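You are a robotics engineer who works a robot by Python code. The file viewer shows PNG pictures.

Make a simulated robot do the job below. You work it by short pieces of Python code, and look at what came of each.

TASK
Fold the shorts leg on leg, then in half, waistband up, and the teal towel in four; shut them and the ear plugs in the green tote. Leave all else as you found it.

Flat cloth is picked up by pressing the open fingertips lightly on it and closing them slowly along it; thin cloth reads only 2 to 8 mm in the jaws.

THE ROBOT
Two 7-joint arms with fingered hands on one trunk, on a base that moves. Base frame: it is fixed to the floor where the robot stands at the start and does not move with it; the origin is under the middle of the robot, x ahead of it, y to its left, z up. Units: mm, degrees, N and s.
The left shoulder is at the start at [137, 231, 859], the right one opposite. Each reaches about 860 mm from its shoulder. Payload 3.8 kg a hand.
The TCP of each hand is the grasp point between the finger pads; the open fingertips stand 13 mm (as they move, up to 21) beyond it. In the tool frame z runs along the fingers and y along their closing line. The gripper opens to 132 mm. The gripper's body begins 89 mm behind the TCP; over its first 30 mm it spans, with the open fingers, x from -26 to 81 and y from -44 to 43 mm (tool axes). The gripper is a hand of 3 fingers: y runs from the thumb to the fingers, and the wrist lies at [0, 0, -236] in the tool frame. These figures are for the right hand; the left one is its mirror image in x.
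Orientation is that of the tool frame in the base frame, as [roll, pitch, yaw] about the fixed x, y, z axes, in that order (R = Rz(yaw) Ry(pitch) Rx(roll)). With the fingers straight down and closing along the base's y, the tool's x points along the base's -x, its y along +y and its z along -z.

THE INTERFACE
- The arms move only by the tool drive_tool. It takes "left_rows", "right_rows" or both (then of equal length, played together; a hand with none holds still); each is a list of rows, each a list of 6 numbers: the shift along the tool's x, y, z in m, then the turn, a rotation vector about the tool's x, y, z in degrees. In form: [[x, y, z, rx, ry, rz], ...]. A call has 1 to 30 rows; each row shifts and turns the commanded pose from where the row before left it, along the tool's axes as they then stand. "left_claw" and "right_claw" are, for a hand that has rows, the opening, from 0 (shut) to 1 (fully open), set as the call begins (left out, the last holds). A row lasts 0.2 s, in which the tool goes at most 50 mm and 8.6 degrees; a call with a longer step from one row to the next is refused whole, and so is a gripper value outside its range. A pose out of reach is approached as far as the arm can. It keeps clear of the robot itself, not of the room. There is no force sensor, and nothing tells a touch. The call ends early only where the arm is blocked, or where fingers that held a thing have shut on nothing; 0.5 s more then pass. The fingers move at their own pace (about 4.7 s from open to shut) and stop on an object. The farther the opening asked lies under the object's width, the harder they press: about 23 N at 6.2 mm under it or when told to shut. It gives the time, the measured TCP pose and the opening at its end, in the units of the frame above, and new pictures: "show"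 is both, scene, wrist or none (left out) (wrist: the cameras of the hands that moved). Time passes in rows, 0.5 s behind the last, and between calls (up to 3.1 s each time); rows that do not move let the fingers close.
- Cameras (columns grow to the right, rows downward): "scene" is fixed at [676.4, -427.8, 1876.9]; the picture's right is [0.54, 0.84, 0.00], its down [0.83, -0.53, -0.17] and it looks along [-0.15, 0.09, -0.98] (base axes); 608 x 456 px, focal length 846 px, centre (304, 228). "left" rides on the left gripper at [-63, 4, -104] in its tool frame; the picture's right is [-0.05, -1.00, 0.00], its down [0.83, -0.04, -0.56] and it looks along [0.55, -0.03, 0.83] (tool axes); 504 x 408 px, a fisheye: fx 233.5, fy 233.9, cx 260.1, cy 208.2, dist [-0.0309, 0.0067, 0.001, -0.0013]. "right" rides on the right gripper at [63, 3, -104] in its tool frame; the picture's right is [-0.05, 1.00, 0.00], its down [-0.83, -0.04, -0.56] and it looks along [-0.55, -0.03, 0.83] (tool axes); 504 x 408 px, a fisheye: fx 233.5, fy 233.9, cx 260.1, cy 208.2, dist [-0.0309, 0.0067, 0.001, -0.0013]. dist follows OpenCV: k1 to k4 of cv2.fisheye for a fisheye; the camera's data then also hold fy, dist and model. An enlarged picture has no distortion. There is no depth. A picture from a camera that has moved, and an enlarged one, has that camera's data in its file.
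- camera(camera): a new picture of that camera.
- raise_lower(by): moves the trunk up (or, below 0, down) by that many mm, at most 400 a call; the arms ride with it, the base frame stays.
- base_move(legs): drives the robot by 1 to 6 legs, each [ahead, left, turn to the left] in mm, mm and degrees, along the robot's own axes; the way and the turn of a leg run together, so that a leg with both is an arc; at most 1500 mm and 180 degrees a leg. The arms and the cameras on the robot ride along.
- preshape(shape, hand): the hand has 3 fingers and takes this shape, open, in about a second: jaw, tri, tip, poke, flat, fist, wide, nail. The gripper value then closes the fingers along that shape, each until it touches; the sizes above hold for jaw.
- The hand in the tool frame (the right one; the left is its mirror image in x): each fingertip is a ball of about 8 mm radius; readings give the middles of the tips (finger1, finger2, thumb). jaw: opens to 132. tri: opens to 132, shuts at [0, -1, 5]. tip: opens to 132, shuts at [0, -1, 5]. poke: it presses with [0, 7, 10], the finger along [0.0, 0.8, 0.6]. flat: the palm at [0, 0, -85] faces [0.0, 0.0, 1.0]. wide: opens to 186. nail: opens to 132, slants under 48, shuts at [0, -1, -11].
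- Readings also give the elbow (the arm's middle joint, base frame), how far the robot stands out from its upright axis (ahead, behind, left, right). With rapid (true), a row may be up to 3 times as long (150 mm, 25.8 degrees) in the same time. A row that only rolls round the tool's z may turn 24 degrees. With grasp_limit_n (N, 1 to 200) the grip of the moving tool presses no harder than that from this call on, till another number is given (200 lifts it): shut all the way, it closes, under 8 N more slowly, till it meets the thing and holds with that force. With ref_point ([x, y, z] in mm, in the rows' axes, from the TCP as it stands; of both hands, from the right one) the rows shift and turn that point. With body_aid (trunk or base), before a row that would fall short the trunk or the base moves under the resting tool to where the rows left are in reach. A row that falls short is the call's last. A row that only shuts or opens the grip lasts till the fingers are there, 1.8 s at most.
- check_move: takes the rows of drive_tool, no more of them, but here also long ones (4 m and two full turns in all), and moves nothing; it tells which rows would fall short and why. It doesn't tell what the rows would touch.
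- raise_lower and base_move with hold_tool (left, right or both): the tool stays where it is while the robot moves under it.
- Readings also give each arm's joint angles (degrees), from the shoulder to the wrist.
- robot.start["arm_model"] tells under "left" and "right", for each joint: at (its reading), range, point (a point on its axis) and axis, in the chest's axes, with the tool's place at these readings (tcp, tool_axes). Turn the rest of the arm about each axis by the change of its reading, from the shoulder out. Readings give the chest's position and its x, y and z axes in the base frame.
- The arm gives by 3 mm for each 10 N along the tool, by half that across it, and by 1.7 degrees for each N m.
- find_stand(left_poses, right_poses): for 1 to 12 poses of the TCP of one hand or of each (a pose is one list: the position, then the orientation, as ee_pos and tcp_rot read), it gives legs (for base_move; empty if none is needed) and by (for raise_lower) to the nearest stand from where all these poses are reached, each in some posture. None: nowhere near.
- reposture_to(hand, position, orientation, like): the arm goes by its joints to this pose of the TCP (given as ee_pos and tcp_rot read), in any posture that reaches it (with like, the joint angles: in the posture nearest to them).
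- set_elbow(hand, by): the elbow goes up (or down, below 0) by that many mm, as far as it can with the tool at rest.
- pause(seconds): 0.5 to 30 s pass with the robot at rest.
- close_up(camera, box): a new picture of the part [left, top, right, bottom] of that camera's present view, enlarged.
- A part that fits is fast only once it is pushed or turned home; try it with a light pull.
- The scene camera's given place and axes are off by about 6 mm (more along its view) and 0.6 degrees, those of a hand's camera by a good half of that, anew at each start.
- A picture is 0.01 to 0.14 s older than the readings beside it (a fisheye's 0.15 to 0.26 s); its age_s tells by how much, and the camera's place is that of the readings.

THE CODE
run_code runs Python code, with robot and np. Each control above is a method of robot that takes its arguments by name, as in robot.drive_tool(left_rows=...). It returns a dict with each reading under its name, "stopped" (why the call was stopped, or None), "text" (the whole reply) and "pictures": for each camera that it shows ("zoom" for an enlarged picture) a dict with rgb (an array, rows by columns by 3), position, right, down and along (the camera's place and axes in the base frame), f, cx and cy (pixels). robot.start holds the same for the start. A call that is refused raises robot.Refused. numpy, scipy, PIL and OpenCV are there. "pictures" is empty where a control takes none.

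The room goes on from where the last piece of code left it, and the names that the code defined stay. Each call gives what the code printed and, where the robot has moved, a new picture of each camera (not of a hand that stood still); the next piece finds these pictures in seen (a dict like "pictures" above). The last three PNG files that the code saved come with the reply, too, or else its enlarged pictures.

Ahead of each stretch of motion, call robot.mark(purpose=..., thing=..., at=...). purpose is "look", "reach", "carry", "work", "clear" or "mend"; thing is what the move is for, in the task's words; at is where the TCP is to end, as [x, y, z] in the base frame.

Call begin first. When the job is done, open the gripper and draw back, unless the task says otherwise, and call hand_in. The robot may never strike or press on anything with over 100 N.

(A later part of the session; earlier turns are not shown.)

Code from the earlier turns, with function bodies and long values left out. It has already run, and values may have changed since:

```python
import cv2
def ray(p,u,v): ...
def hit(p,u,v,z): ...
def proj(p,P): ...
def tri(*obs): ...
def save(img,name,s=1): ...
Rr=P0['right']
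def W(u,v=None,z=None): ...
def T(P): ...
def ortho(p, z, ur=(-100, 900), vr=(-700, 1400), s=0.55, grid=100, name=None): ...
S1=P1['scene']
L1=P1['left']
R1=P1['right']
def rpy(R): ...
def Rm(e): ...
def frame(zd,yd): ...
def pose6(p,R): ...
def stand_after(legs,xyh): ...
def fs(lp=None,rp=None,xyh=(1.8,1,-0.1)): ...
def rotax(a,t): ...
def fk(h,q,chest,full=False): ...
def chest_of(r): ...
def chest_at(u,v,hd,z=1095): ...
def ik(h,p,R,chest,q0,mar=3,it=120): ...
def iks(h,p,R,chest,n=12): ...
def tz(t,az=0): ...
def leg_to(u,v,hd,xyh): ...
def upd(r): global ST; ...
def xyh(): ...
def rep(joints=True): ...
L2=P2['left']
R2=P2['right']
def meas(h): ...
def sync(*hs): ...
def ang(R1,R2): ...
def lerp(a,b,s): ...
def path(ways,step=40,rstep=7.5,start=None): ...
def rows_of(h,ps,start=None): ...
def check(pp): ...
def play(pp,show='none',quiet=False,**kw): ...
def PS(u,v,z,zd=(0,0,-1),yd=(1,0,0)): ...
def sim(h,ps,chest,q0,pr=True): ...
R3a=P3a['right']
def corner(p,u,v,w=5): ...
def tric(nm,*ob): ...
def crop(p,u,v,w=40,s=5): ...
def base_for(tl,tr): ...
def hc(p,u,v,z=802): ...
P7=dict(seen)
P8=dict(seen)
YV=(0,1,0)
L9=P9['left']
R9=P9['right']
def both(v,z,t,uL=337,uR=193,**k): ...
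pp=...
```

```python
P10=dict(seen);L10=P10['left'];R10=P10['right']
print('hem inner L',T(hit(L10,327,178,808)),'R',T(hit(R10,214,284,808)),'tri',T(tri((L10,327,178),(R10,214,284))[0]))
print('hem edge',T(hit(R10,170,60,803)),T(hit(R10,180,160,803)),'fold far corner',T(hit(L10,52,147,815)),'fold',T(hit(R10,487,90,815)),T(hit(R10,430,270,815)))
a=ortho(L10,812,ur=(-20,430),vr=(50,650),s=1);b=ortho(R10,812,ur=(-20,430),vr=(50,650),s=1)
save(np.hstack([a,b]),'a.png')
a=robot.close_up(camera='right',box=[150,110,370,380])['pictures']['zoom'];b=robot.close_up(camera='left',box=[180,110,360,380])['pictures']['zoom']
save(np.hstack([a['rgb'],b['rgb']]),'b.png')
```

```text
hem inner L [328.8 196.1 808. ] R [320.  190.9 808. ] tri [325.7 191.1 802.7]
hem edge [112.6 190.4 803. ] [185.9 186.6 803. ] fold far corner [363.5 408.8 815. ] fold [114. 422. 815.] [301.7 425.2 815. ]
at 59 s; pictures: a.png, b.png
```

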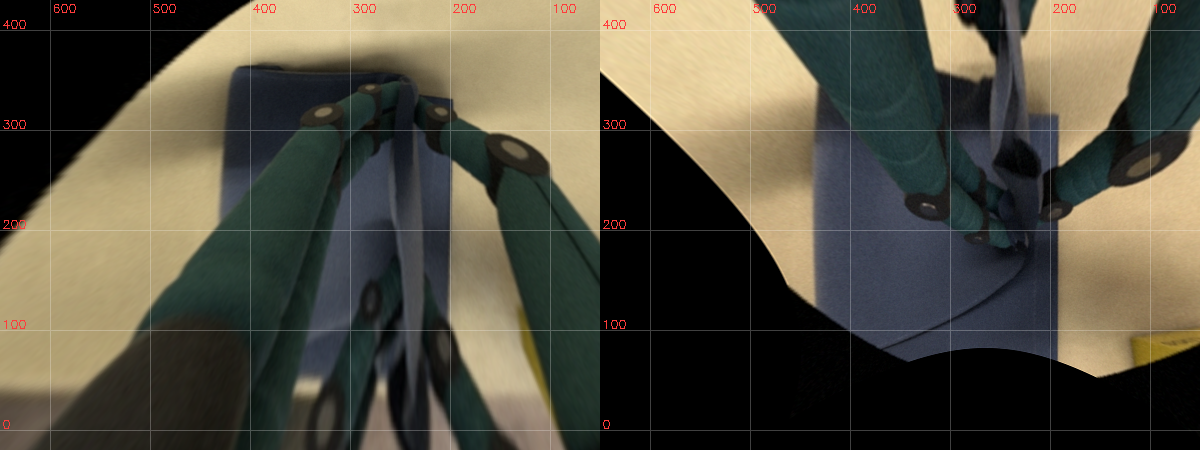

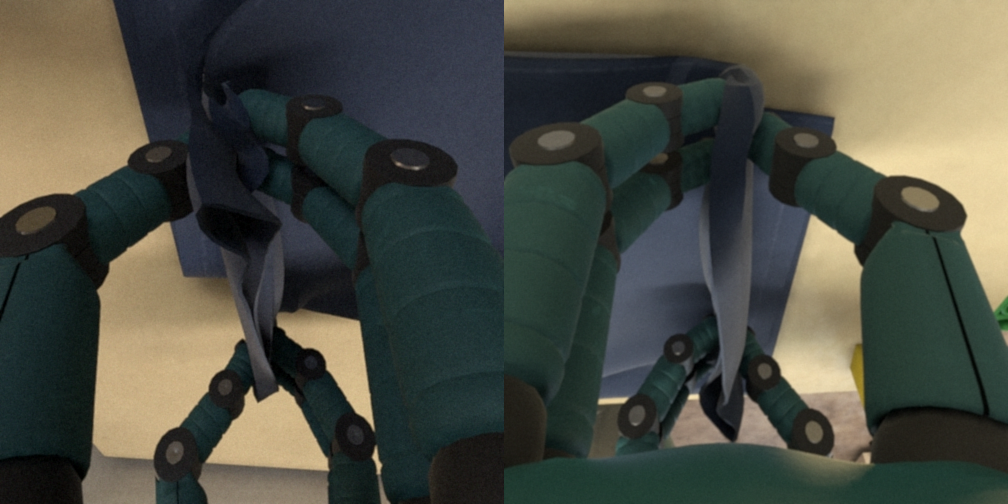

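```python
robot.mark(purpose='work',thing='shorts waistband',at=W(193,250,840).tolist())
pp=path([both(251,846,4,n=2),both(250,840,4,n=7)])
r=play(pp,show='wrist',left_claw=0.42,right_claw=0.42);rep(False)
```

```text
left err [-0.3 -0.3  0.6] 0.0
right err [-0.5 -0.1  0.7] 0.2
t 61.5 stopped None base [-152.8  452.3] -10.3 chest z 1098.1
left [336.7 249.7 840.6] z [0.0, -0.07, -1.0] y [-0.0, 1.0, -0.07] w 55.6 tips [[-11.9, 34.8, 5.2], [12.1, 34.9, 4.7], [-0.2, -37.0, 3.3]]
right [192.5 249.9 840.7] z [-0.0, -0.07, -1.0] y [-0.0, 1.0, -0.07] w 55.9 tips [[12.0, 35.8, 4.3], [-12.4, 36.3, 5.0], [0.3, -36.9, 4.0]]
at 62 s; pictures: scene, right, left
```

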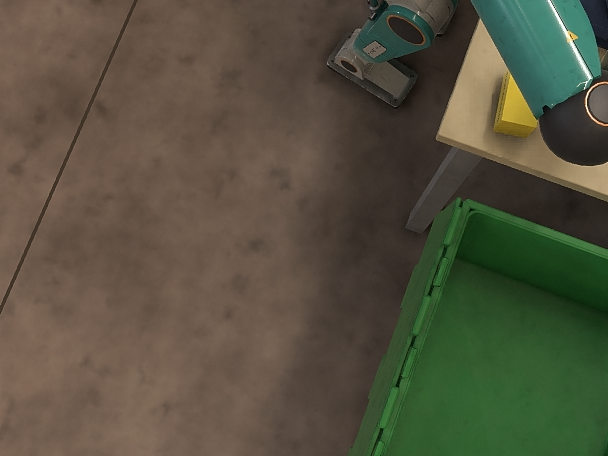

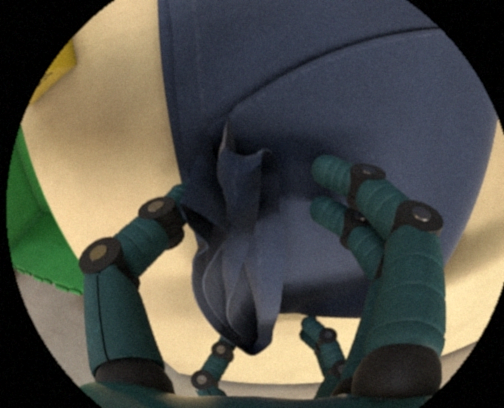

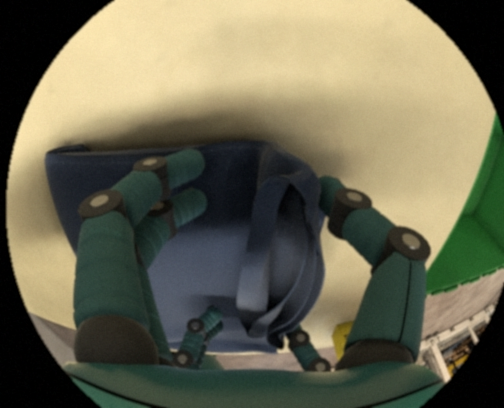

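```python
pp=path([both(215,838,5,uL=334,uR=198,step=12),both(155,835,8,uL=334,uR=198,step=12),both(175,880,8,uL=334,uR=198,step=25)])
check(pp)
robot.mark(purpose='work',thing='shorts waistband',at=W(198,155,835).tolist())
r=play(pp,show='wrist');rep()
```

```text
every row is in reach
left fingertips at the last pose, as now bent (base frame): [[656.0, 262.0, 871.0], [637.0, 247.0, 871.0], [690.0, 198.0, 882.0]]
right fingertips at the last pose, as now bent (base frame): [[528.0, 166.0, 871.0], [547.0, 180.0, 871.0], [582.0, 116.0, 882.0]]
left err [-0.3 -0.3  0.1] 0.1
right err [-1.3  0.2  0.2] 0.1
t 64.2 stopped None base [-152.8  452.3] -10.3 chest z 1098.1
left [333.7 174.7 880.1] z [-0.0, -0.14, -0.99] y [-0.0, 0.99, -0.14] w 55.6 tips [[-12.2, 35.9, 5.5], [12.1, 34.9, 4.7], [-0.2, -37.0, 3.3]]
    q [121.8, 7.0, -80.9, 48.1, -80.4, 79.1, -13.7] elbow [ 235.9  489.6 1127.1]
right [196.7 175.2 880.2] z [-0.0, -0.14, -0.99] y [-0.0, 0.99, -0.14] w 56.2 tips [[12.0, 35.8, 4.3], [-12.4, 36.3, 5.0], [0.3, -36.9, 4.0]]
    q [98.2, 74.4, -67.3, 131.0, 90.6, -94.9, -20.7] elbow [  64.9  -59.9 1126.1]
at 64 s; pictures: scene, right, left
```

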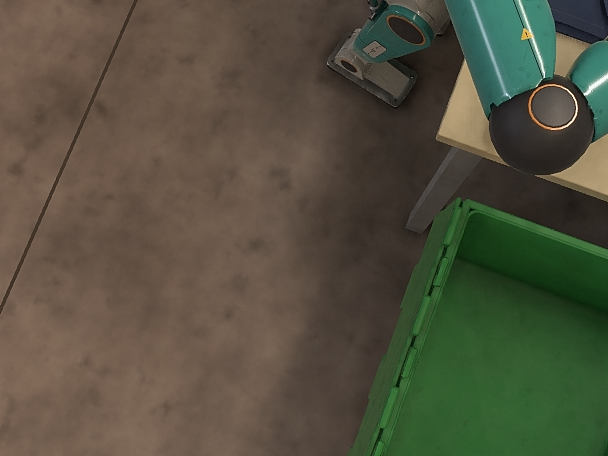

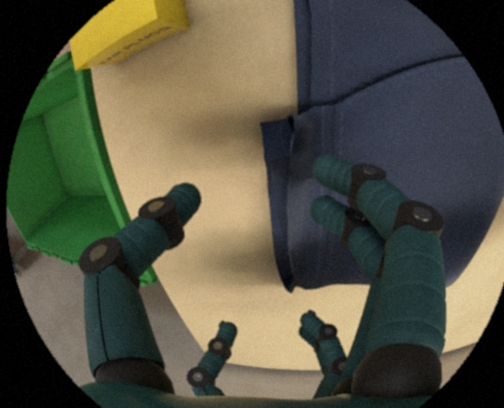

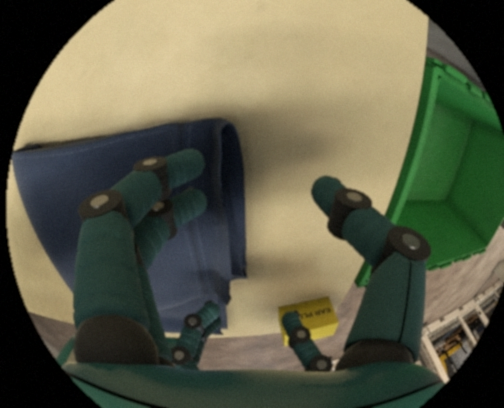

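```python
P11=dict(seen);L11=P11['left'];R11=P11['right']
for nm,ob in dict(wnear=[(R11,262,123),(L11,245,276)],wfar=[(R11,291,290),(L11,225,119)],wtopnear=[(R11,290,117),(L11,229,278)]).items():
    X,e=tri(*ob);print(nm,T(X),np.round(e,1))
a=ortho(L11,818,ur=(-20,430),vr=(0,600),s=1);b=ortho(R11,818,ur=(-20,430),vr=(0,600),s=1)
save(np.hstack([a,b]),'a.png')
a=robot.close_up(camera='right',box=[220,70,400,310])['pictures']['zoom'];b=robot.close_up(camera='left',box=[130,100,300,340])['pictures']['zoom']
save(np.hstack([a['rgb'],b['rgb']]),'b.png')
zr=robot.close_up(camera='right',box=[0,50,180,300])['pictures']['zoom'];zl=robot.close_up(camera='left',box=[350,50,504,300])['pictures']['zoom']
save(np.hstack([zr['rgb'],zl['rgb']]),'c.png')
```

```text
wnear [174.4 169.  800.9] [3.8 3.8]
wfar [361.6 192.4 814.8] [0.7 0.7]
wtopnear [170.  189.8 798.6] [2.6 2.6]
at 64 s; pictures: a.png, b.png, c.png
```

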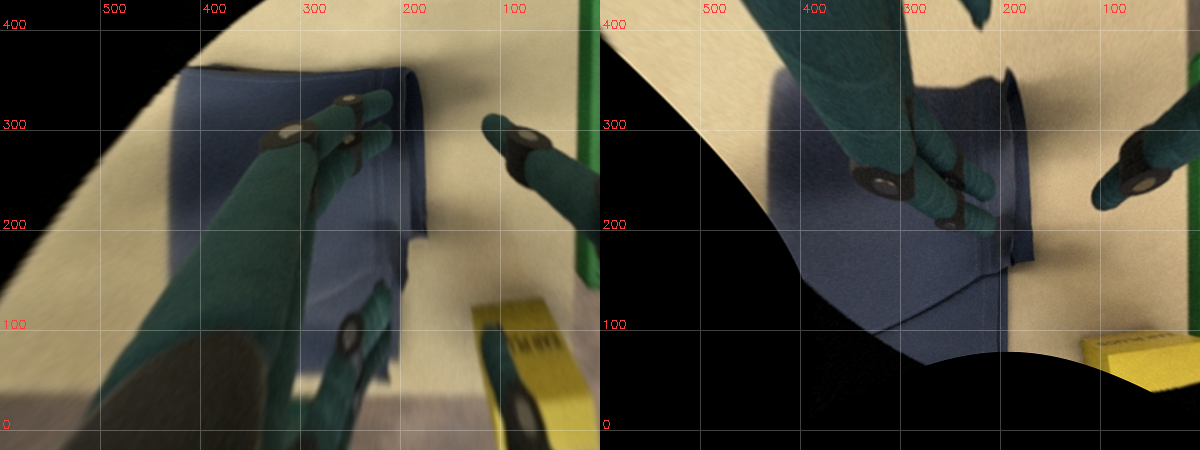

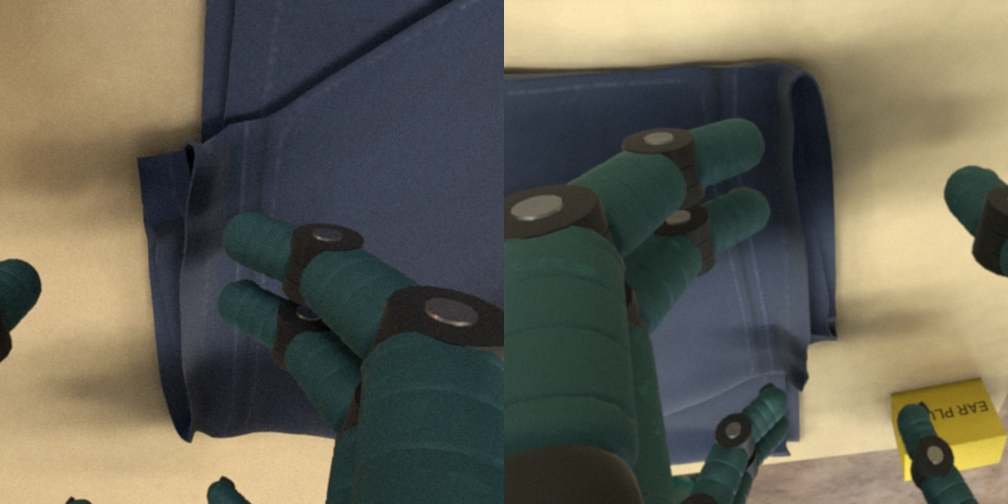

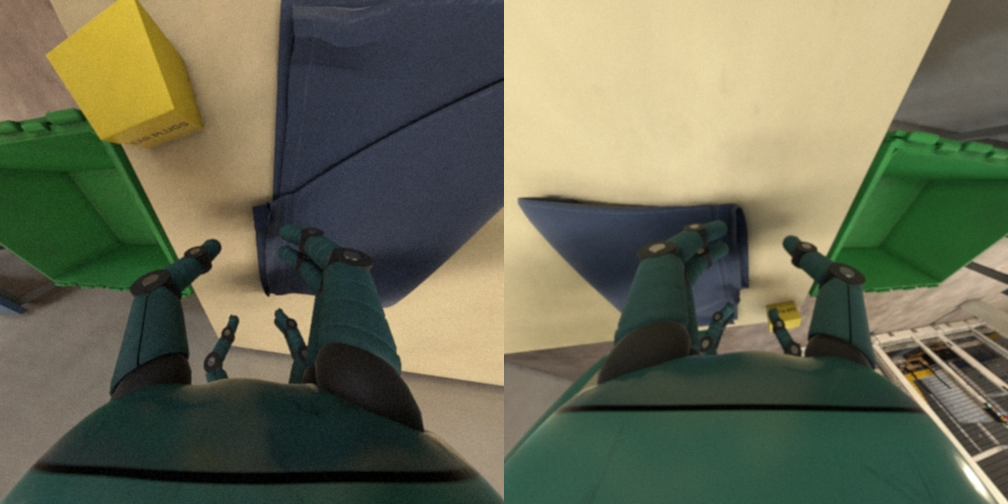

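```python
def tile(items,w=45,s=4,name='a.png',per=4):
    ims=[]
    for p,u,v in items:
        im=crop(p,u,v,w,s);im=np.clip(im.astype(float)*1.5,0,255).astype(np.uint8)
        for k in range(-w,w+1):
            if (int(u)+k)%10==0: cv2.putText(im,str(int(u)+k),(int((k+w+.5)*s)-8,10),0,0.3,(255,255,0),1);cv2.line(im,(int((k+w+.5)*s),12),(int((k+w+.5)*s),18),(255,255,0),1)
            if (int(v)+k)%10==0: cv2.putText(im,str(int(v)+k),(0,int((k+w+.5)*s)+3),0,0.3,(255,255,0),1);cv2.line(im,(22,int((k+w+.5)*s)),(28,int((k+w+.5)*s)),(255,255,0),1)
        ims.append(im)
    while len(ims)%per: ims.append(ims[0]*0)
    save(np.vstack([np.hstack(ims[i:i+per]) for i in range(0,len(ims),per)]),name)
tile([(S1,465,225),(R2,165,105),(L11,445,85),(L11,390,255),(R11,55,85),(R11,120,255),(R1,250,290),(R1,300,310),(R3a,200,295),(R3a,200,345),(L2,460,190),(L2,450,250)])
```

```text
at 64 s; pictures: a.png
```

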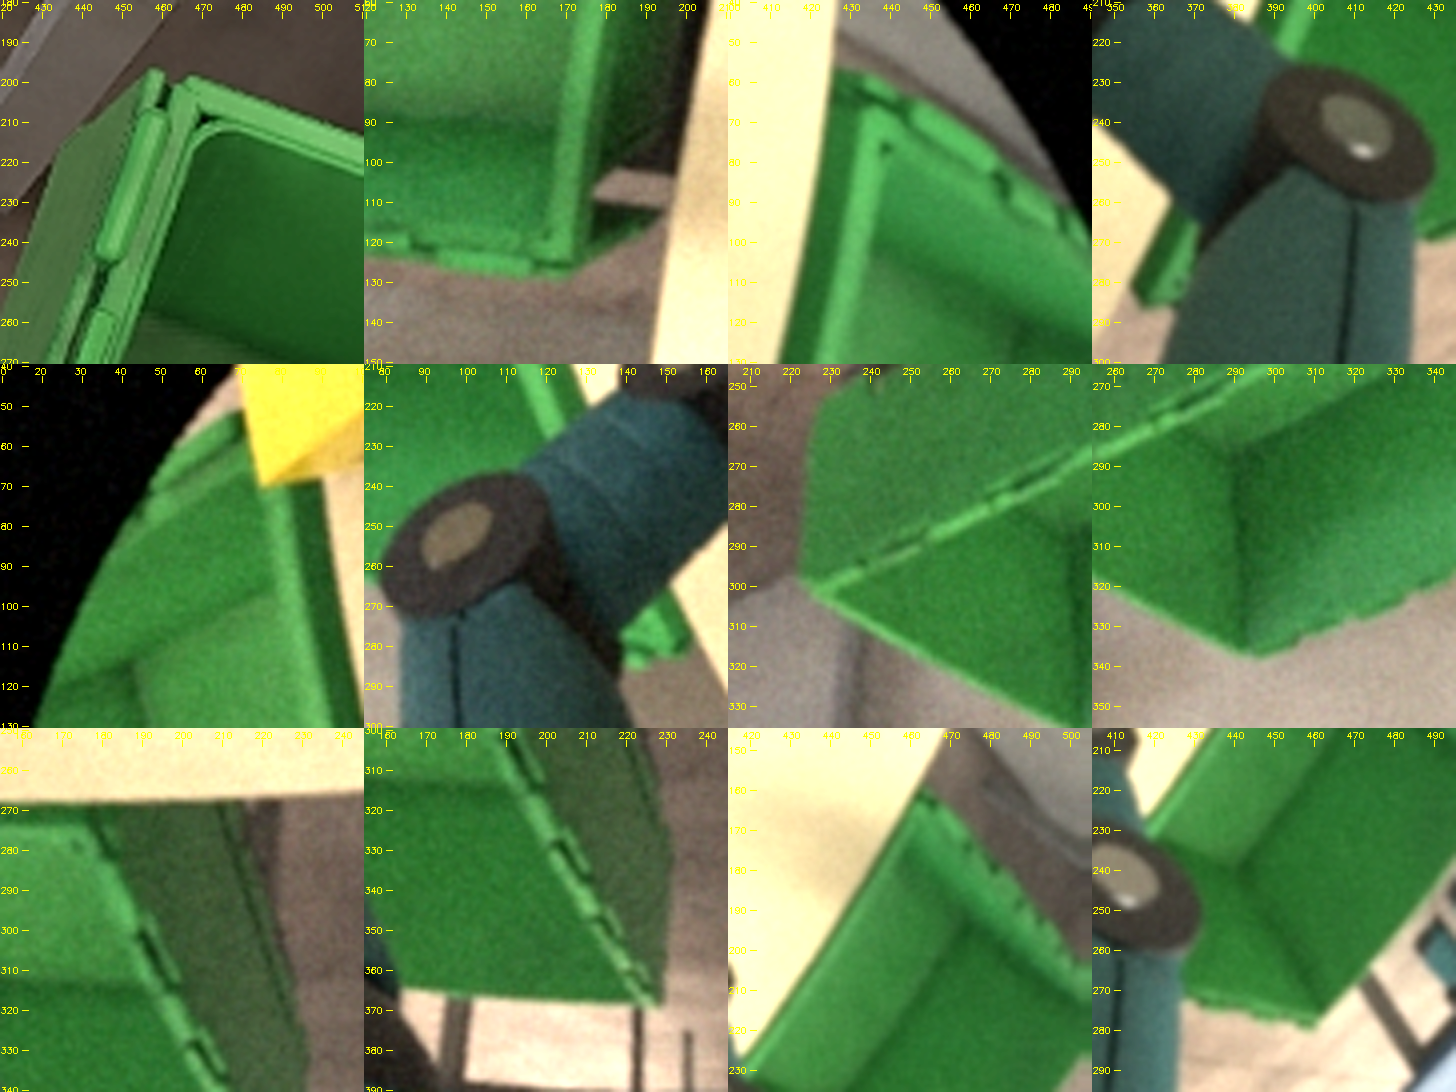

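```python
def t3(nm,*ob):
    X,e=tri(*ob);print(nm,T(X),np.round(e,1));return T(X)
t3('rim near-left dot',(S1,470,209),(L11,366,280),(L1,298,29))
t3('rim near-left dot2',(S1,470,209),(L11,366,280))
t3('rim far-left dot',(R2,166,119),(L11,439,76),(R3a,173,279),(R11,144,271))
t3('rim near-right',(R1,226,302),(L2,460,278),(Rr,219,373))
t3('rim far-right',(R1,296,337),(R3a,226,368),(Rr,301,390))
t3('floor far-right',(R1,291,287),(L2,473,192),(L11,473,120),(R3a,*(196,314)))
t3('floor far-right2',(R1,291,287),(L2,473,192),(L11,473,120))
t3('floor near-right',(L2,442,240),(R11,43,116))
t3('flap near-right bottom',(R1,228,253),(Rr,219,311))
for z in (540,560,580,600): print(z,T(hit(S1,457,257,z)),T(hit(S1,608,309,z)),T(hit(S1,433,211,z)),T(hit(R3a,231,331,z)),T(hit(R2,193,114,z)))
print('wall',[T(hit(R3a,*q,0)) for q in [(281,300),(283,380)]],[T(hit(R1,*q,0)) for q in [(170,318),(220,298)]])
ortho(S1,772,ur=(-100,450),vr=(-450,250),s=1.4,name='a.png',grid=50)
```

```text
rim near-left dot [ 72.6 -58.5 757.9] [ 7.8  5.5 11.6]
rim near-left dot2 [ 74.2 -64.4 761.4] [2.5 2.5]
rim far-left dot [437.3 -79.2 760.7] [4.6 8.2 6.3 1.9]
rim near-right [  45.1 -640.5  767.8] [ 8.4 14.8  6.8]
rim far-right [ 447.4 -638.1  771. ] [2.6 4.6 3.5]
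floor far-right [ 375.9 -571.7  546.2] [23.2 24.8 36.4 50.9]
floor far-right2 [ 405.6 -613.7  512. ] [ 7.5 11.2  6.5]
floor near-right [ 101.1 -554.1  556.1] [3.1 3.1]
flap near-right bottom [   5.2 -621.6  589.1] [0.6 0.6]
540 [107.1 -91.2 540. ] [356.8 -88.6 540. ] [ 47.5 -33.3 540. ] [ 445.2 -763.5  540. ] [472.  -85.7 540. ]
560 [104.6 -95.  560. ] [350.6 -92.6 560. ] [ 45.9 -38.  560. ] [ 451.7 -723.3  560. ] [467.3 -80.5 560. ]
580 [102.2 -98.9 580. ] [344.4 -96.5 580. ] [ 44.4 -42.8 580. ] [ 458.2 -683.1  580. ] [462.6 -75.4 580. ]
600 [  99.7 -102.8  600. ] [ 338.2 -100.4  600. ] [ 42.8 -47.5 600. ] [ 464.7 -642.9  600. ] [457.8 -70.2 600. ]
wall [array([  751.1, -1325.6,     0. ]), array([  852.1, -4179.4,     0. ])] [array([  699.9, -2418.1,     0. ]), array([  736.7, -1583.9,     0. ])]
at 64 s; pictures: a.png
```

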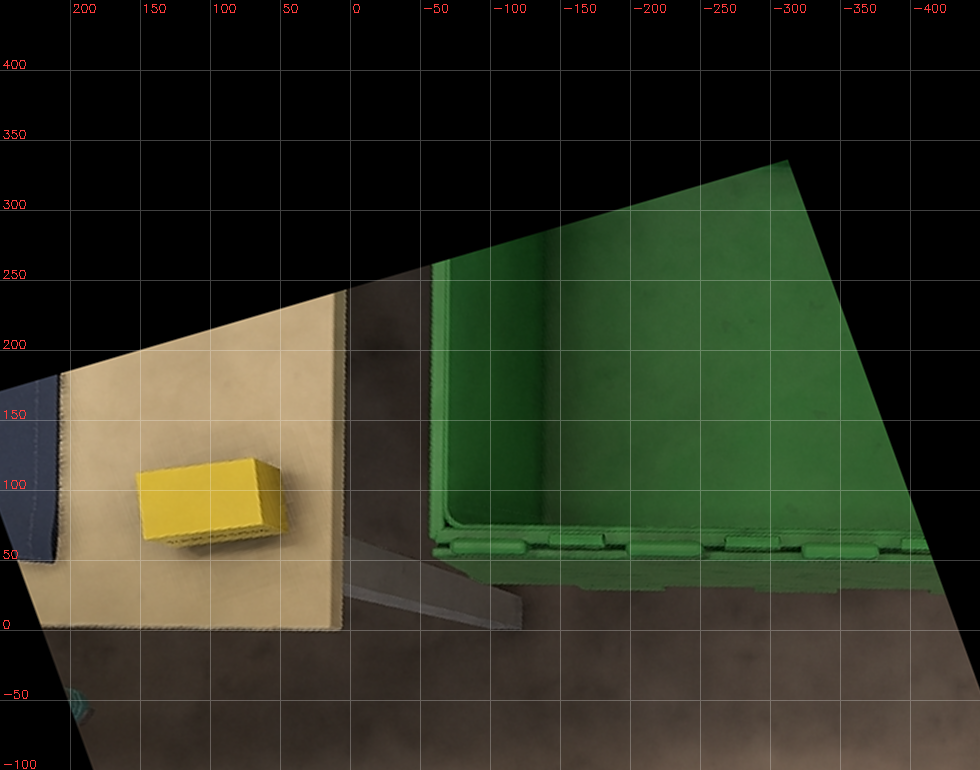

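```python
lg=leg_to(-165,1060,-4,xyh());print(lg)
robot.mark(purpose='reach',thing='teal towel',at=W(215,820,880).tolist())
r=upd(robot.base_move(legs=[lg]));rep();sync()
```

```text
[-87.75228726464498, 601.7552707127463, 6.300000000000011]
t 74.0 stopped stopped in leg 1: the robot was blocked (the scanner: something stands in the base's way); the commanded pose is now the measured one base [-166.5 1048.8] -3.8 chest z 1098.2
left [347.5 821.  880. ] z [0.01, -0.14, -0.99] y [-0.11, 0.98, -0.14] w 55.6 tips [[-12.2, 35.9, 5.5], [12.1, 34.9, 4.7], [-0.2, -37.0, 3.3]]
    q [121.8, 6.9, -80.8, 47.9, -80.3, 79.2, -13.9] elbow [ 215.4 1123.2 1125.9]
right [211.9 806.3 880.4] z [0.01, -0.14, -0.99] y [-0.11, 0.98, -0.14] w 56.2 tips [[12.0, 35.8, 4.3], [-12.4, 36.3, 5.0], [0.3, -36.9, 4.0]]
    q [98.2, 74.4, -67.3, 130.9, 90.6, -94.9, -20.8] elbow [ 106.9  558.2 1126.1]
at 74 s; pictures: scene, right, left
```

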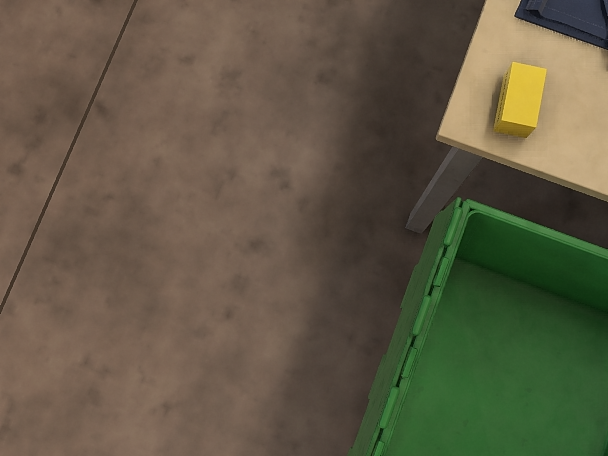

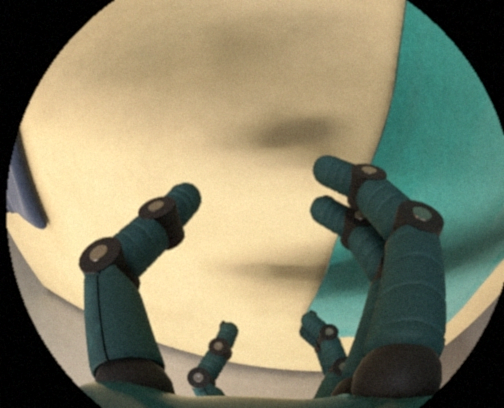

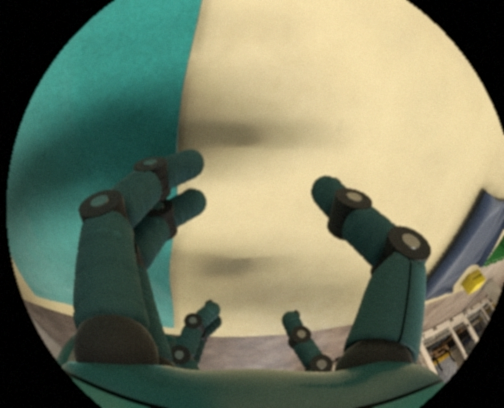

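```python
P12=dict(seen);L12=P12['left'];R12=P12['right']
print(r['text'])
tile([(L1,60,290),(L2,55,200),(P8['left'],55,280),(L9,55,290),(L12,55,310),(R12,460,310),(R9,460,290),(R2,465,280)],w=60,s=3,name='a.png')
z=robot.close_up(camera='left',box=[10,250,130,370]);save(z['pictures']['zoom']['rgb'],'b.png')
```

```text
clock: 74.0
left_ee_pos: [284.9, 748.9, 880.0]
left_tcp_rot: [-172.0, -0.1, -136.1]
left_gripper_width: 55.6
left_shape: jaw
left_fingertips: [[-12.2, 35.9, 5.5], [12.1, 34.9, 4.7], [-0.2, -37.0, 3.3]]
left_joint angles: [121.8, 6.9, -80.8, 47.9, -80.3, 79.2, -13.9]
left_elbow: [-3.9, 908.2, 1125.9]
right_ee_pos: [186.3, 654.7, 880.4]
right_tcp_rot: [-172.0, -0.1, -136.1]
right_gripper_width: 56.2
right_shape: jaw
right_fingertips: [[12.0, 35.8, 4.3], [-12.4, 36.3, 5.0], [0.3, -36.9, 4.0]]
right_joint angles: [98.2, 74.4, -67.3, 130.9, 90.6, -94.9, -20.8]
right_elbow: [254.0, 393.9, 1126.1]
trunk travel left (down, up): [-398.0, 84.0]
robot x, y, heading: [-261.6, 616.7, 33.7]
stands out: [610.0, 280.0, 310.0, 540.0]
chest position: [-231.1, 633.2, 1098.2]
chest axes: [[0.7577, 0.5086, -0.4088], [-0.5573, 0.8303, 0.0], [0.3394, 0.2279, 0.9126]]
stopped in leg 1: the robot was blocked (the scanner: something stands in the base's way); the commanded pose is now the measured one
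at 74 s; pictures: a.png, b.png
```

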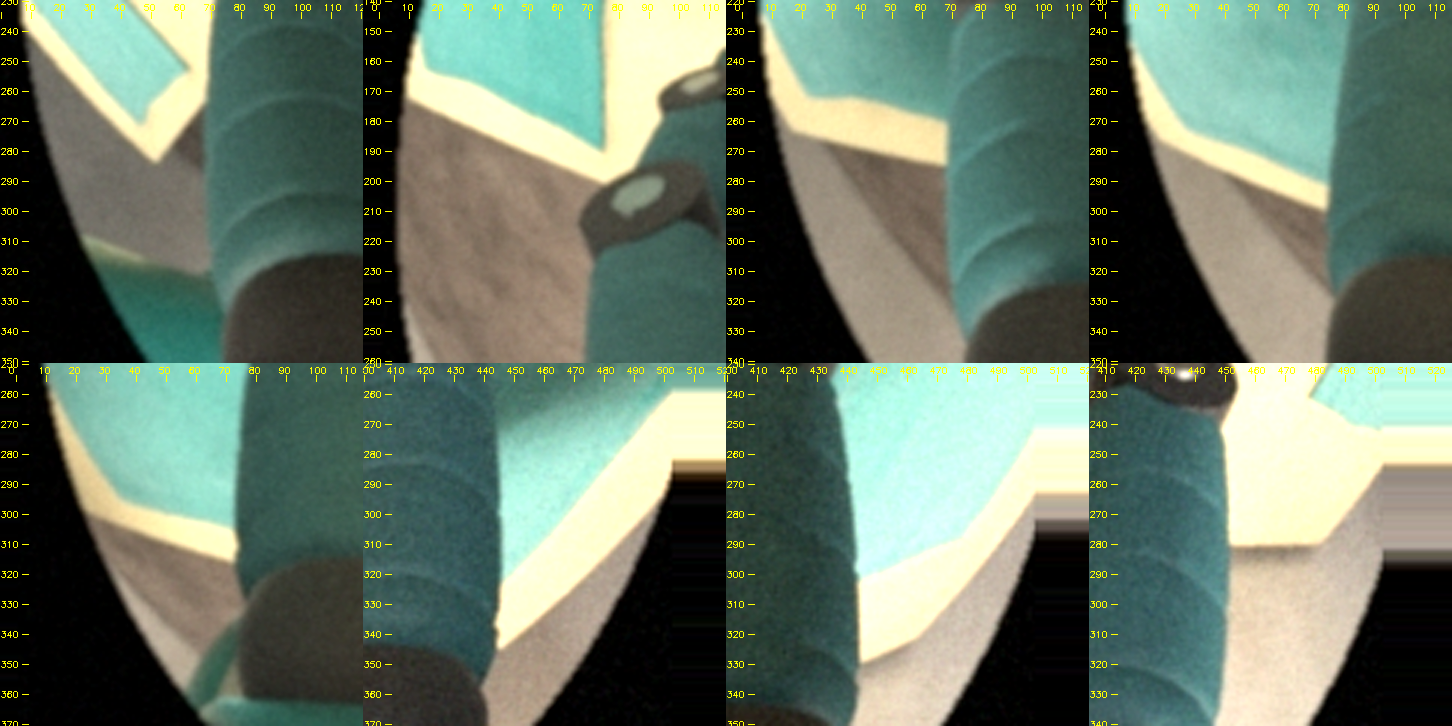

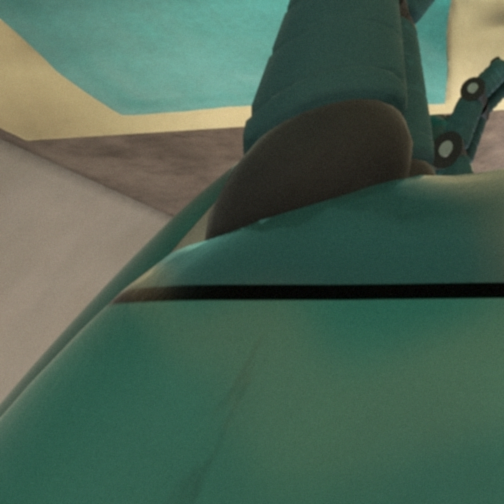

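```python
z=z['pictures']['zoom']
for p,qs in [(P8['left'],[(32,278),(50,303),(68,326)]),(L9,[(43,290),(58,309),(74,328)]),(L1,[(56,283),(68,293)]),(z,[(20,140),(100,182),(168,214)]),(P7['left'],[])]:
    print([T(hit(p,*q,0)) for q in qs])
print('table corner',T(hit(z,33,139,800)),T(hit(P8['left'],16,273,800)),T(hit(R9,461,341,800)),T(hit(R2,481,280,800)))
print('towel near-left',T(hit(z,127,114,801)),T(hit(P8['left'],21,261,801)),'near-right',T(hit(z,445,105,801)), 'far-left',T(hit(R9,478,308,801)))
t3('tab corner',(z,33,139),(L1,51,283),(P8['left'],16,273))
a=ortho(L12,801,ur=(-20,600),vr=(750,1400),s=.9);b=ortho(R12,801,ur=(-20,600),vr=(750,1400),s=.9)
save(np.hstack([a,b]),'a.png')
```

```text
[array([-1129.7,  3554.5,     0. ]), array([-1603. ,  3590.8,     0. ]), array([-2166.7,  3686.9,     0. ])]
[array([-1688.3,  3433. ,     0. ]), array([-2135.8,  3453.9,     0. ]), array([-2720.7,  3520.9,     0. ])]
[array([ -56.5, 3595.1,    0. ]), array([-287.4, 3585.9,    0. ])]
[array([-1706. ,  3364.6,     0. ]), array([-2358.1,  3418.7,     0. ]), array([-3129.6,  3445.5,     0. ])]
[]
table corner [  15.7 1303.8  800. ] [ -33.  1399.6  800. ] [1093.4 1613.   800. ] [ 742.9 1284.7  800. ]
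towel near-left [  56.1 1207.4  801. ] [  27.7 1275.8  801. ] near-right [ 33.7 905.9 801. ] far-left [ 680.  1348.4  801. ]
tab corner [  22.2 1287.5  815.6] [11.6  9.  20.1]
at 74 s; pictures: a.png
```

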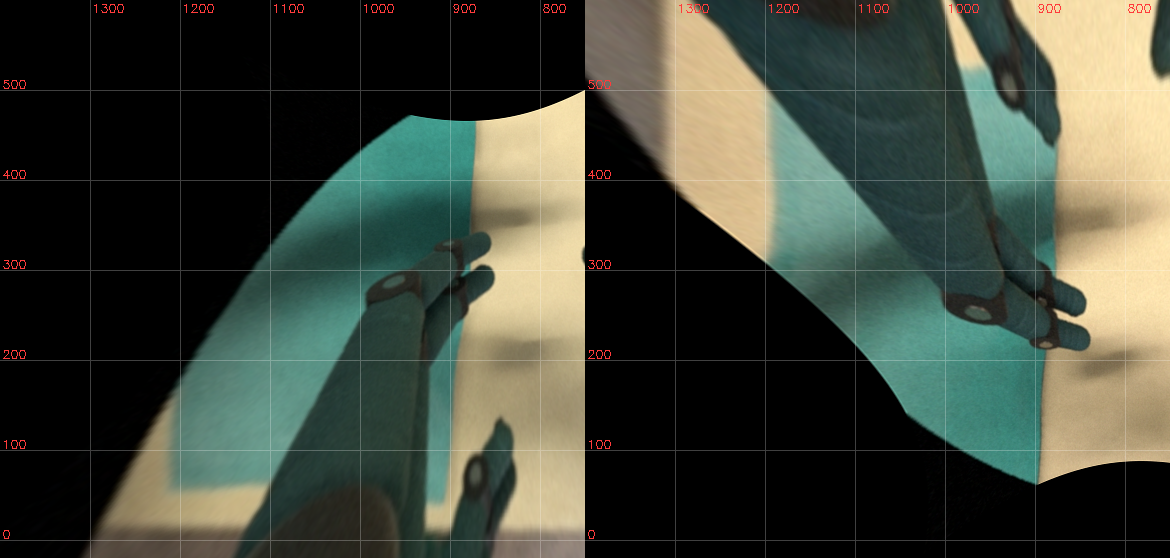

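```python
YT=(1,-0.06,0)
ways=[dict(left=PS(440,1030,925,tz(3),(0.7,0.7,0)),right=PS(340,860,920,tz(3),(0.7,0.7,0))),dict(left=PS(488,1160,890,tz(2),YT),right=PS(478,900,890,tz(2),YT))]
pp=path(ways,step=45);print(len(pp['left']))
check(path(ways+[dict(left=PS(500,1160,812,tz(0),YT),right=PS(485,900,812,tz(0),YT))],step=45))
robot.mark(purpose='reach',thing='teal towel',at=pp['right'][-1][0].tolist())
```

```text
14
every row is in reach
left fingertips at the last pose, as now bent (base frame): [[236.0, 1121.0, 807.0], [221.0, 1140.0, 807.0], [168.0, 1090.0, 808.0]]
right fingertips at the last pose, as now bent (base frame): [[368.0, 925.0, 807.0], [382.0, 905.0, 807.0], [315.0, 874.0, 808.0]]
at 74 s; pictures: scene
```

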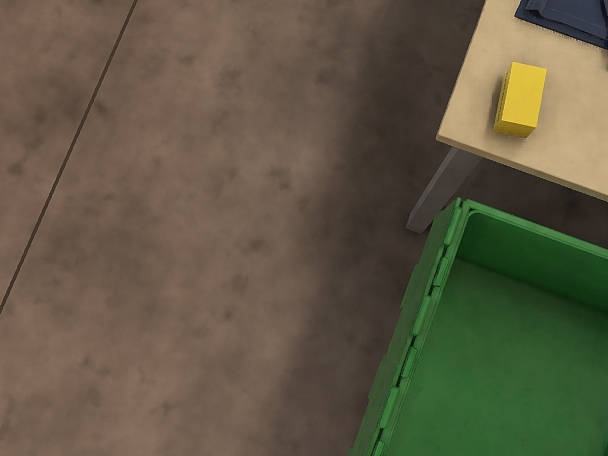

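```python
r=play(pp,show='wrist',left_claw=0.31,right_claw=0.31);rep()
P13=r['pictures'];L13=P13['left'];R13=P13['right']
a=ortho(L13,801,ur=(-20,600),vr=(750,1400),s=.9);b=ortho(R13,801,ur=(-20,600),vr=(750,1400),s=.9)
save(np.hstack([a,b]),'a.png')
```

```text
left err [-0.2 -0.2  0.3] 0.4
right err [-0.4 -0.3  0.2] 0.0
t 77.5 stopped None base [-166.6 1048.7] -3.8 chest z 1099.4
left [ 487.8 1159.8  890.3] z [0.03, 0.0, -1.0] y [1.0, -0.05, 0.03] w 42.4 tips [[-11.3, 28.0, 4.8], [12.1, 28.0, 4.5], [-0.3, -30.2, 4.0]]
    q [111.9, 45.6, -79.3, 61.1, -85.0, 87.0, -139.6] elbow [ 243.9 1342.8 1132. ]
right [477.6 899.7 890.2] z [0.03, -0.0, -1.0] y [1.0, -0.06, 0.03] w 40.0 tips [[12.0, 28.2, 5.1], [-12.3, 29.0, 6.5], [0.0, -29.2, 4.5]]
    q [109.0, 36.5, -68.4, 54.4, 85.7, -92.2, 41.0] elbow [ 216.2  741.7 1107.9]
at 77 s; pictures: scene, right, left, a.png
```

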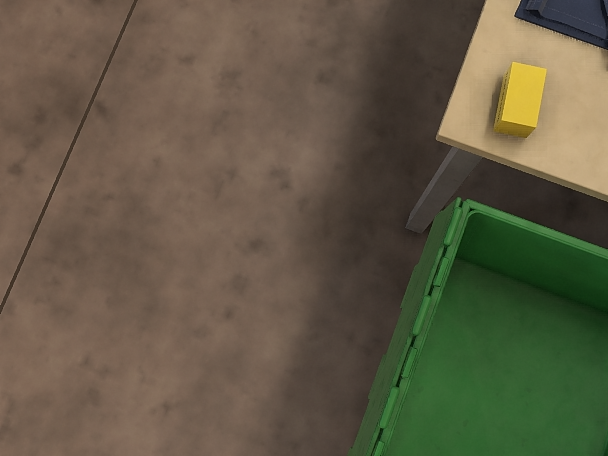

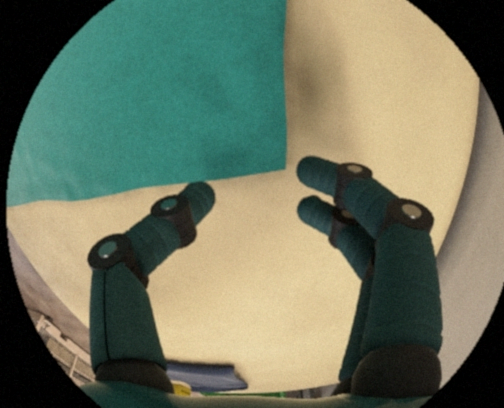

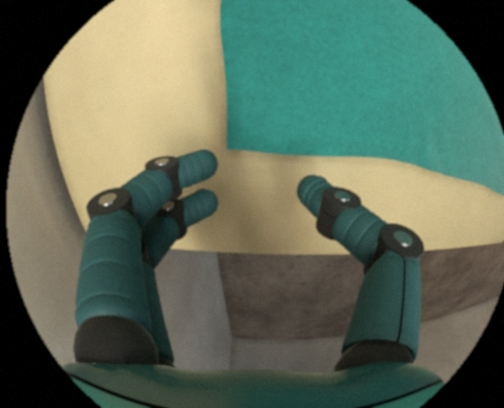

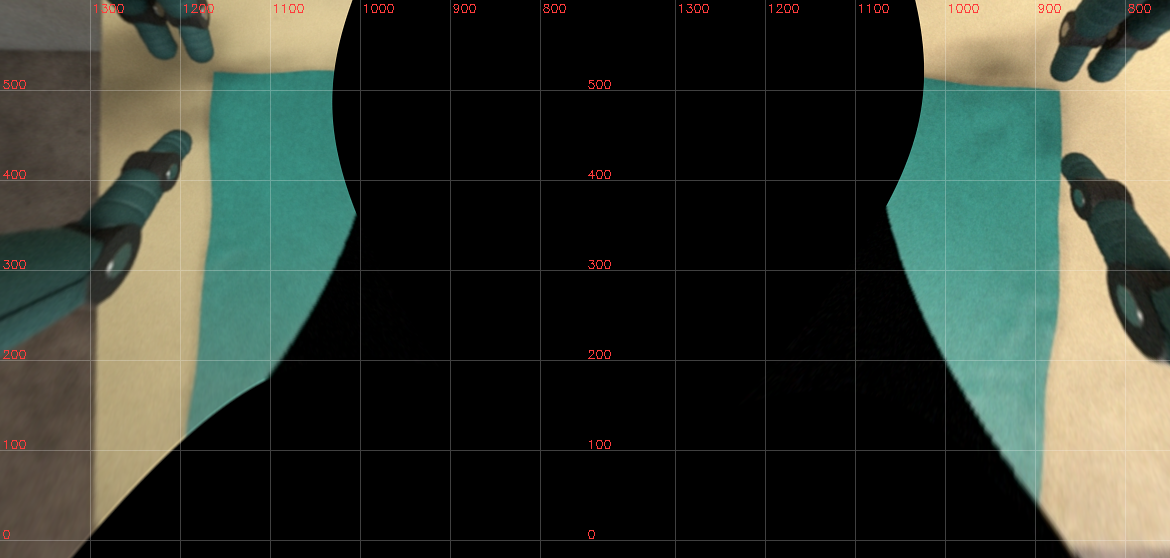

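```python
robot.mark(purpose='reach',thing='teal towel',at=W(483,898,811).tolist())
pp=path([dict(left=PS(501,1139,832,tz(-1),YT),right=PS(483,898,832,tz(-1),YT),step=30),dict(left=PS(501,1139,811,tz(-1),YT),right=PS(483,898,811,tz(-1),YT),step=7)])
r=play(pp,show='wrist');rep(False);P14=r['pictures']
ez={h:meas(h)[0][2]-811 for h in ('left','right')};print(ez)
```

```text
left err [-1.1 -0.2  0.4] 0.3
right err [-0.5 -0.1  3.3] 0.1
t 79.1 stopped None base [-166.6 1048.9] -3.8 chest z 1098.9
left [ 499.9 1138.8  811.4] z [-0.02, 0.0, -1.0] y [1.0, -0.06, -0.02] w 42.4 tips [[-11.3, 28.0, 4.8], [12.1, 28.0, 4.5], [0.9, -28.4, 4.5]]
right [482.5 897.9 814.3] z [-0.02, 0.0, -1.0] y [1.0, -0.06, -0.02] w 40.6 tips [[12.0, 28.2, 5.1], [-12.3, 29.0, 6.5], [0.2, -29.5, 3.6]]
{'left': np.float64(0.39999999999997726), 'right': np.float64(3.2999999999999545)}
at 79 s; pictures: scene, right, left
```

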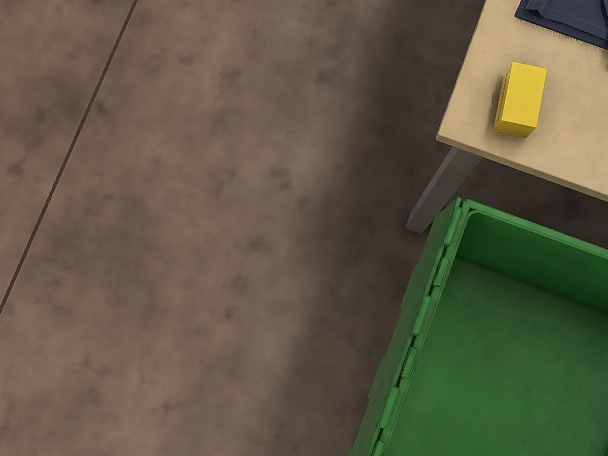

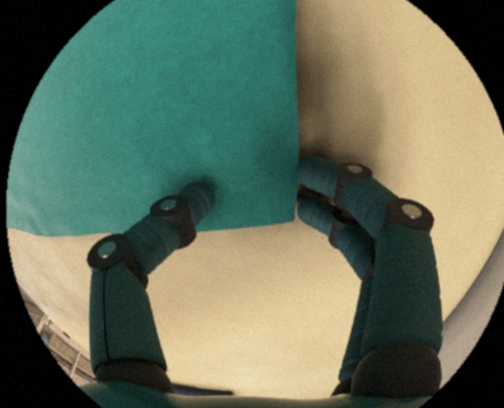

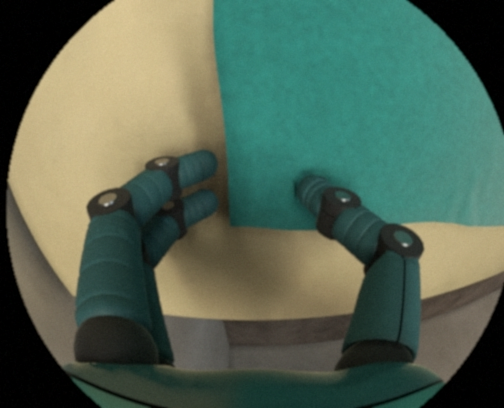

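```python
robot.mark(purpose='work',thing='teal towel',at=W(465,899,811).tolist())
pp=path([dict(left=PS(498,1139,807.5,tz(-1),YT),right=PS(483,898,811.5,tz(-1),YT),n=1)])
r=play(pp)
eL=meas('left')[0][2]-807.5
zl=807.5 if eL>1.5 else 805.5
pp=path([dict(left=PS(496,1139,zl,tz(-1),YT),right=PS(481,898,811.5,tz(-1),YT),n=1),dict(left=PS(480,1140,zl,tz(-1),YT),right=PS(465,899,811.5,tz(-1),YT),n=6),dict(n=3)])
r=play(pp,left_claw=0,right_claw=0);rep(False)
a=robot.close_up(camera='right',box=[180,110,330,260])['pictures']['zoom'];b=robot.close_up(camera='left',box=[180,110,330,260])['pictures']['zoom']
```

```text
left err [-0.4  0.   3.4] 0.3
right err [-0.6 -0.1  2.5] 0.1
left err [ 0.1 -0.7  4.8] 0.3
right err [-0.8  1.3  2.8] 0.1
t 82.3 stopped None base [-166.7 1048.8] -3.8 chest z 1098.5
left [ 480.1 1139.3  812.3] z [-0.01, -0.0, -1.0] y [1.0, -0.06, -0.01] w 0.0 tips [[-11.3, 7.3, 6.4], [12.3, 6.2, 7.5], [0.2, -14.9, 3.3]]
right [464.2 900.3 814.3] z [-0.02, 0.0, -1.0] y [1.0, -0.06, -0.02] w 0.0 tips [[11.9, 4.4, 6.2], [-12.0, 4.0, 5.8], [0.1, -10.0, 4.4]]
at 83 s; pictures: scene, right, left, 120_zoom.png, 121_zoom.png
```

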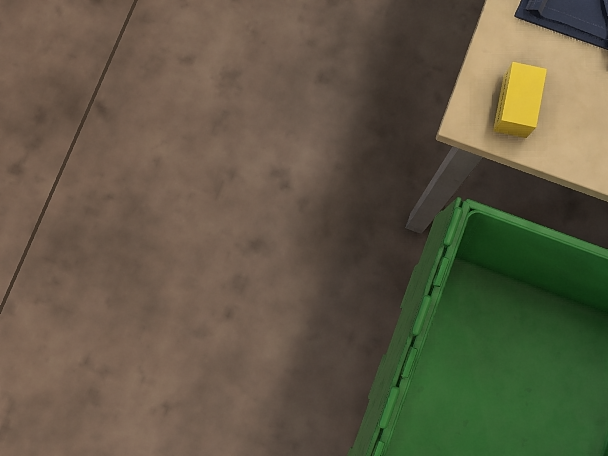

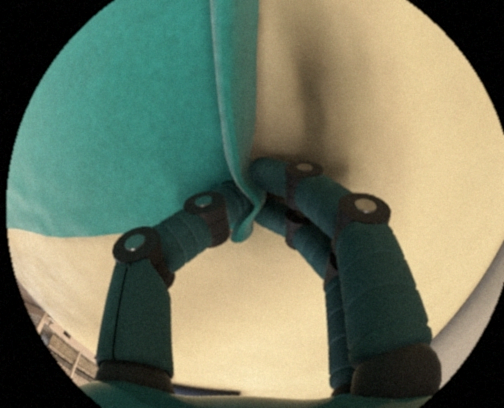

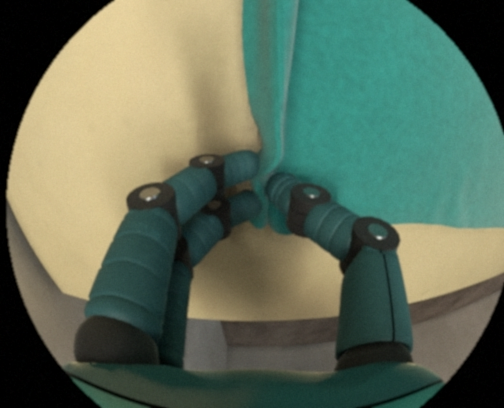

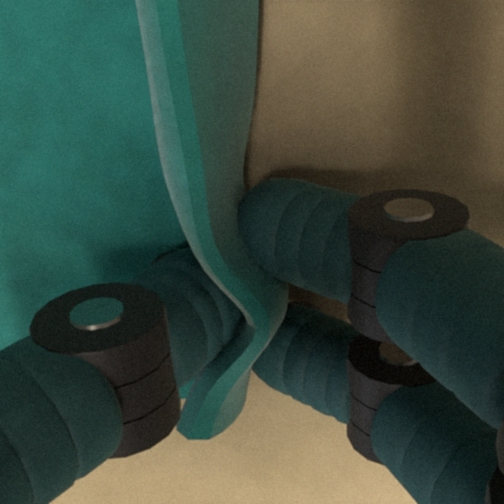

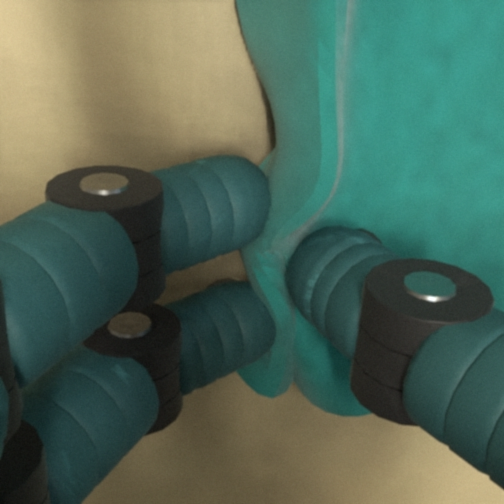

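```python
def tw(s,z,t=0,**k):
    # s: 0 at the grasp, 1 at the landing
    a=np.array([480,1140])+(np.array([102,1179])-[480,1140])*s;b=np.array([465,899])+(np.array([80,928])-[465,899])*s
    return dict(left=PS(*a,z,tz(t),YT),right=PS(*b,z,tz(t),YT),**k)
robot.mark(purpose='work',thing='teal towel',at=W(370,906,925).tolist())
pp=path([tw(0.015,830,step=12),tw(0.1,880,step=22),tw(0.25,925,2,step=26)])
r=play(pp,show='wrist');rep()
```

```text
left err [-1.3 -0.4  1. ] 0.2
right err [-0.7  0.3  0.8] 0.2
t 85.5 stopped None base [-166.7 1048.8] -3.8 chest z 1097.7
left [ 384.2 1149.3  926. ] z [0.04, 0.0, -1.0] y [1.0, -0.06, 0.04] w 0.0 tips [[-12.3, 7.0, 7.4], [11.6, 3.4, 6.7], [0.1, -13.3, 3.9]]
    q [114.4, 58.5, -77.8, 94.0, -82.4, 88.2, -119.0] elbow [ 220.  1405.1 1161.2]
right [368.1 906.6 925.8] z [0.04, -0.0, -1.0] y [1.0, -0.06, 0.04] w 0.0 tips [[11.9, 4.4, 6.2], [-12.0, 4.0, 5.8], [0.1, -10.0, 4.4]]
    q [108.1, 51.7, -66.5, 91.8, 91.5, -95.5, 63.8] elbow [ 188.7  663.2 1126.1]
at 86 s; pictures: scene, right, left
```

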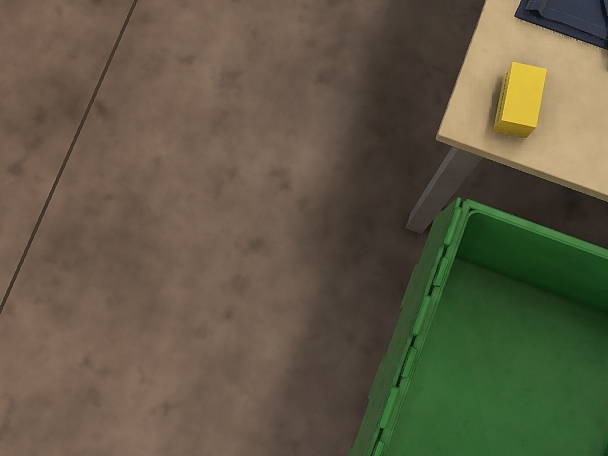

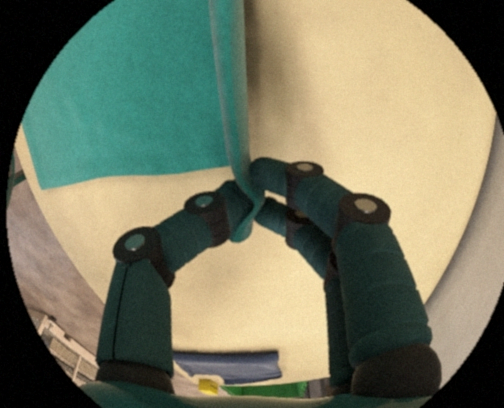

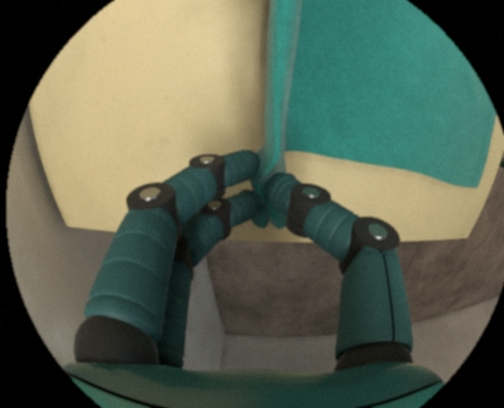

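```python
P15=r['pictures']
print(hc(P15['right'],41,189),hc(P15['left'],478,187))
robot.mark(purpose='work',thing='teal towel',at=W(243,915,925).tolist())
r=upd(robot.base_move(legs=[[-125,0,0]]));rep();sync()
```

```text
[ 22.7 897.7 802. ] [  51.8 1193.9  802. ]
t 88.1 stopped None base [-290.8 1051.3] -3.4 chest z 1097.8
left [ 260.4 1157.2  925.5] z [0.04, -0.0, -1.0] y [1.0, -0.06, 0.04] w 0.0 tips [[-12.3, 7.0, 7.4], [11.6, 3.4, 6.7], [0.1, -13.3, 3.9]]
    q [114.4, 58.5, -77.8, 93.9, -82.3, 88.3, -119.1] elbow [  95.7 1412.4 1161.1]
right [244.1 914.5 925.4] z [0.03, -0.0, -1.0] y [1.0, -0.06, 0.03] w 0.0 tips [[11.9, 4.4, 6.2], [-12.0, 4.0, 5.8], [0.1, -10.0, 4.4]]
    q [108.1, 51.6, -66.5, 91.6, 91.6, -95.6, 63.7] elbow [  65.   671.  1125.9]
at 88 s; pictures: scene, right, left
```

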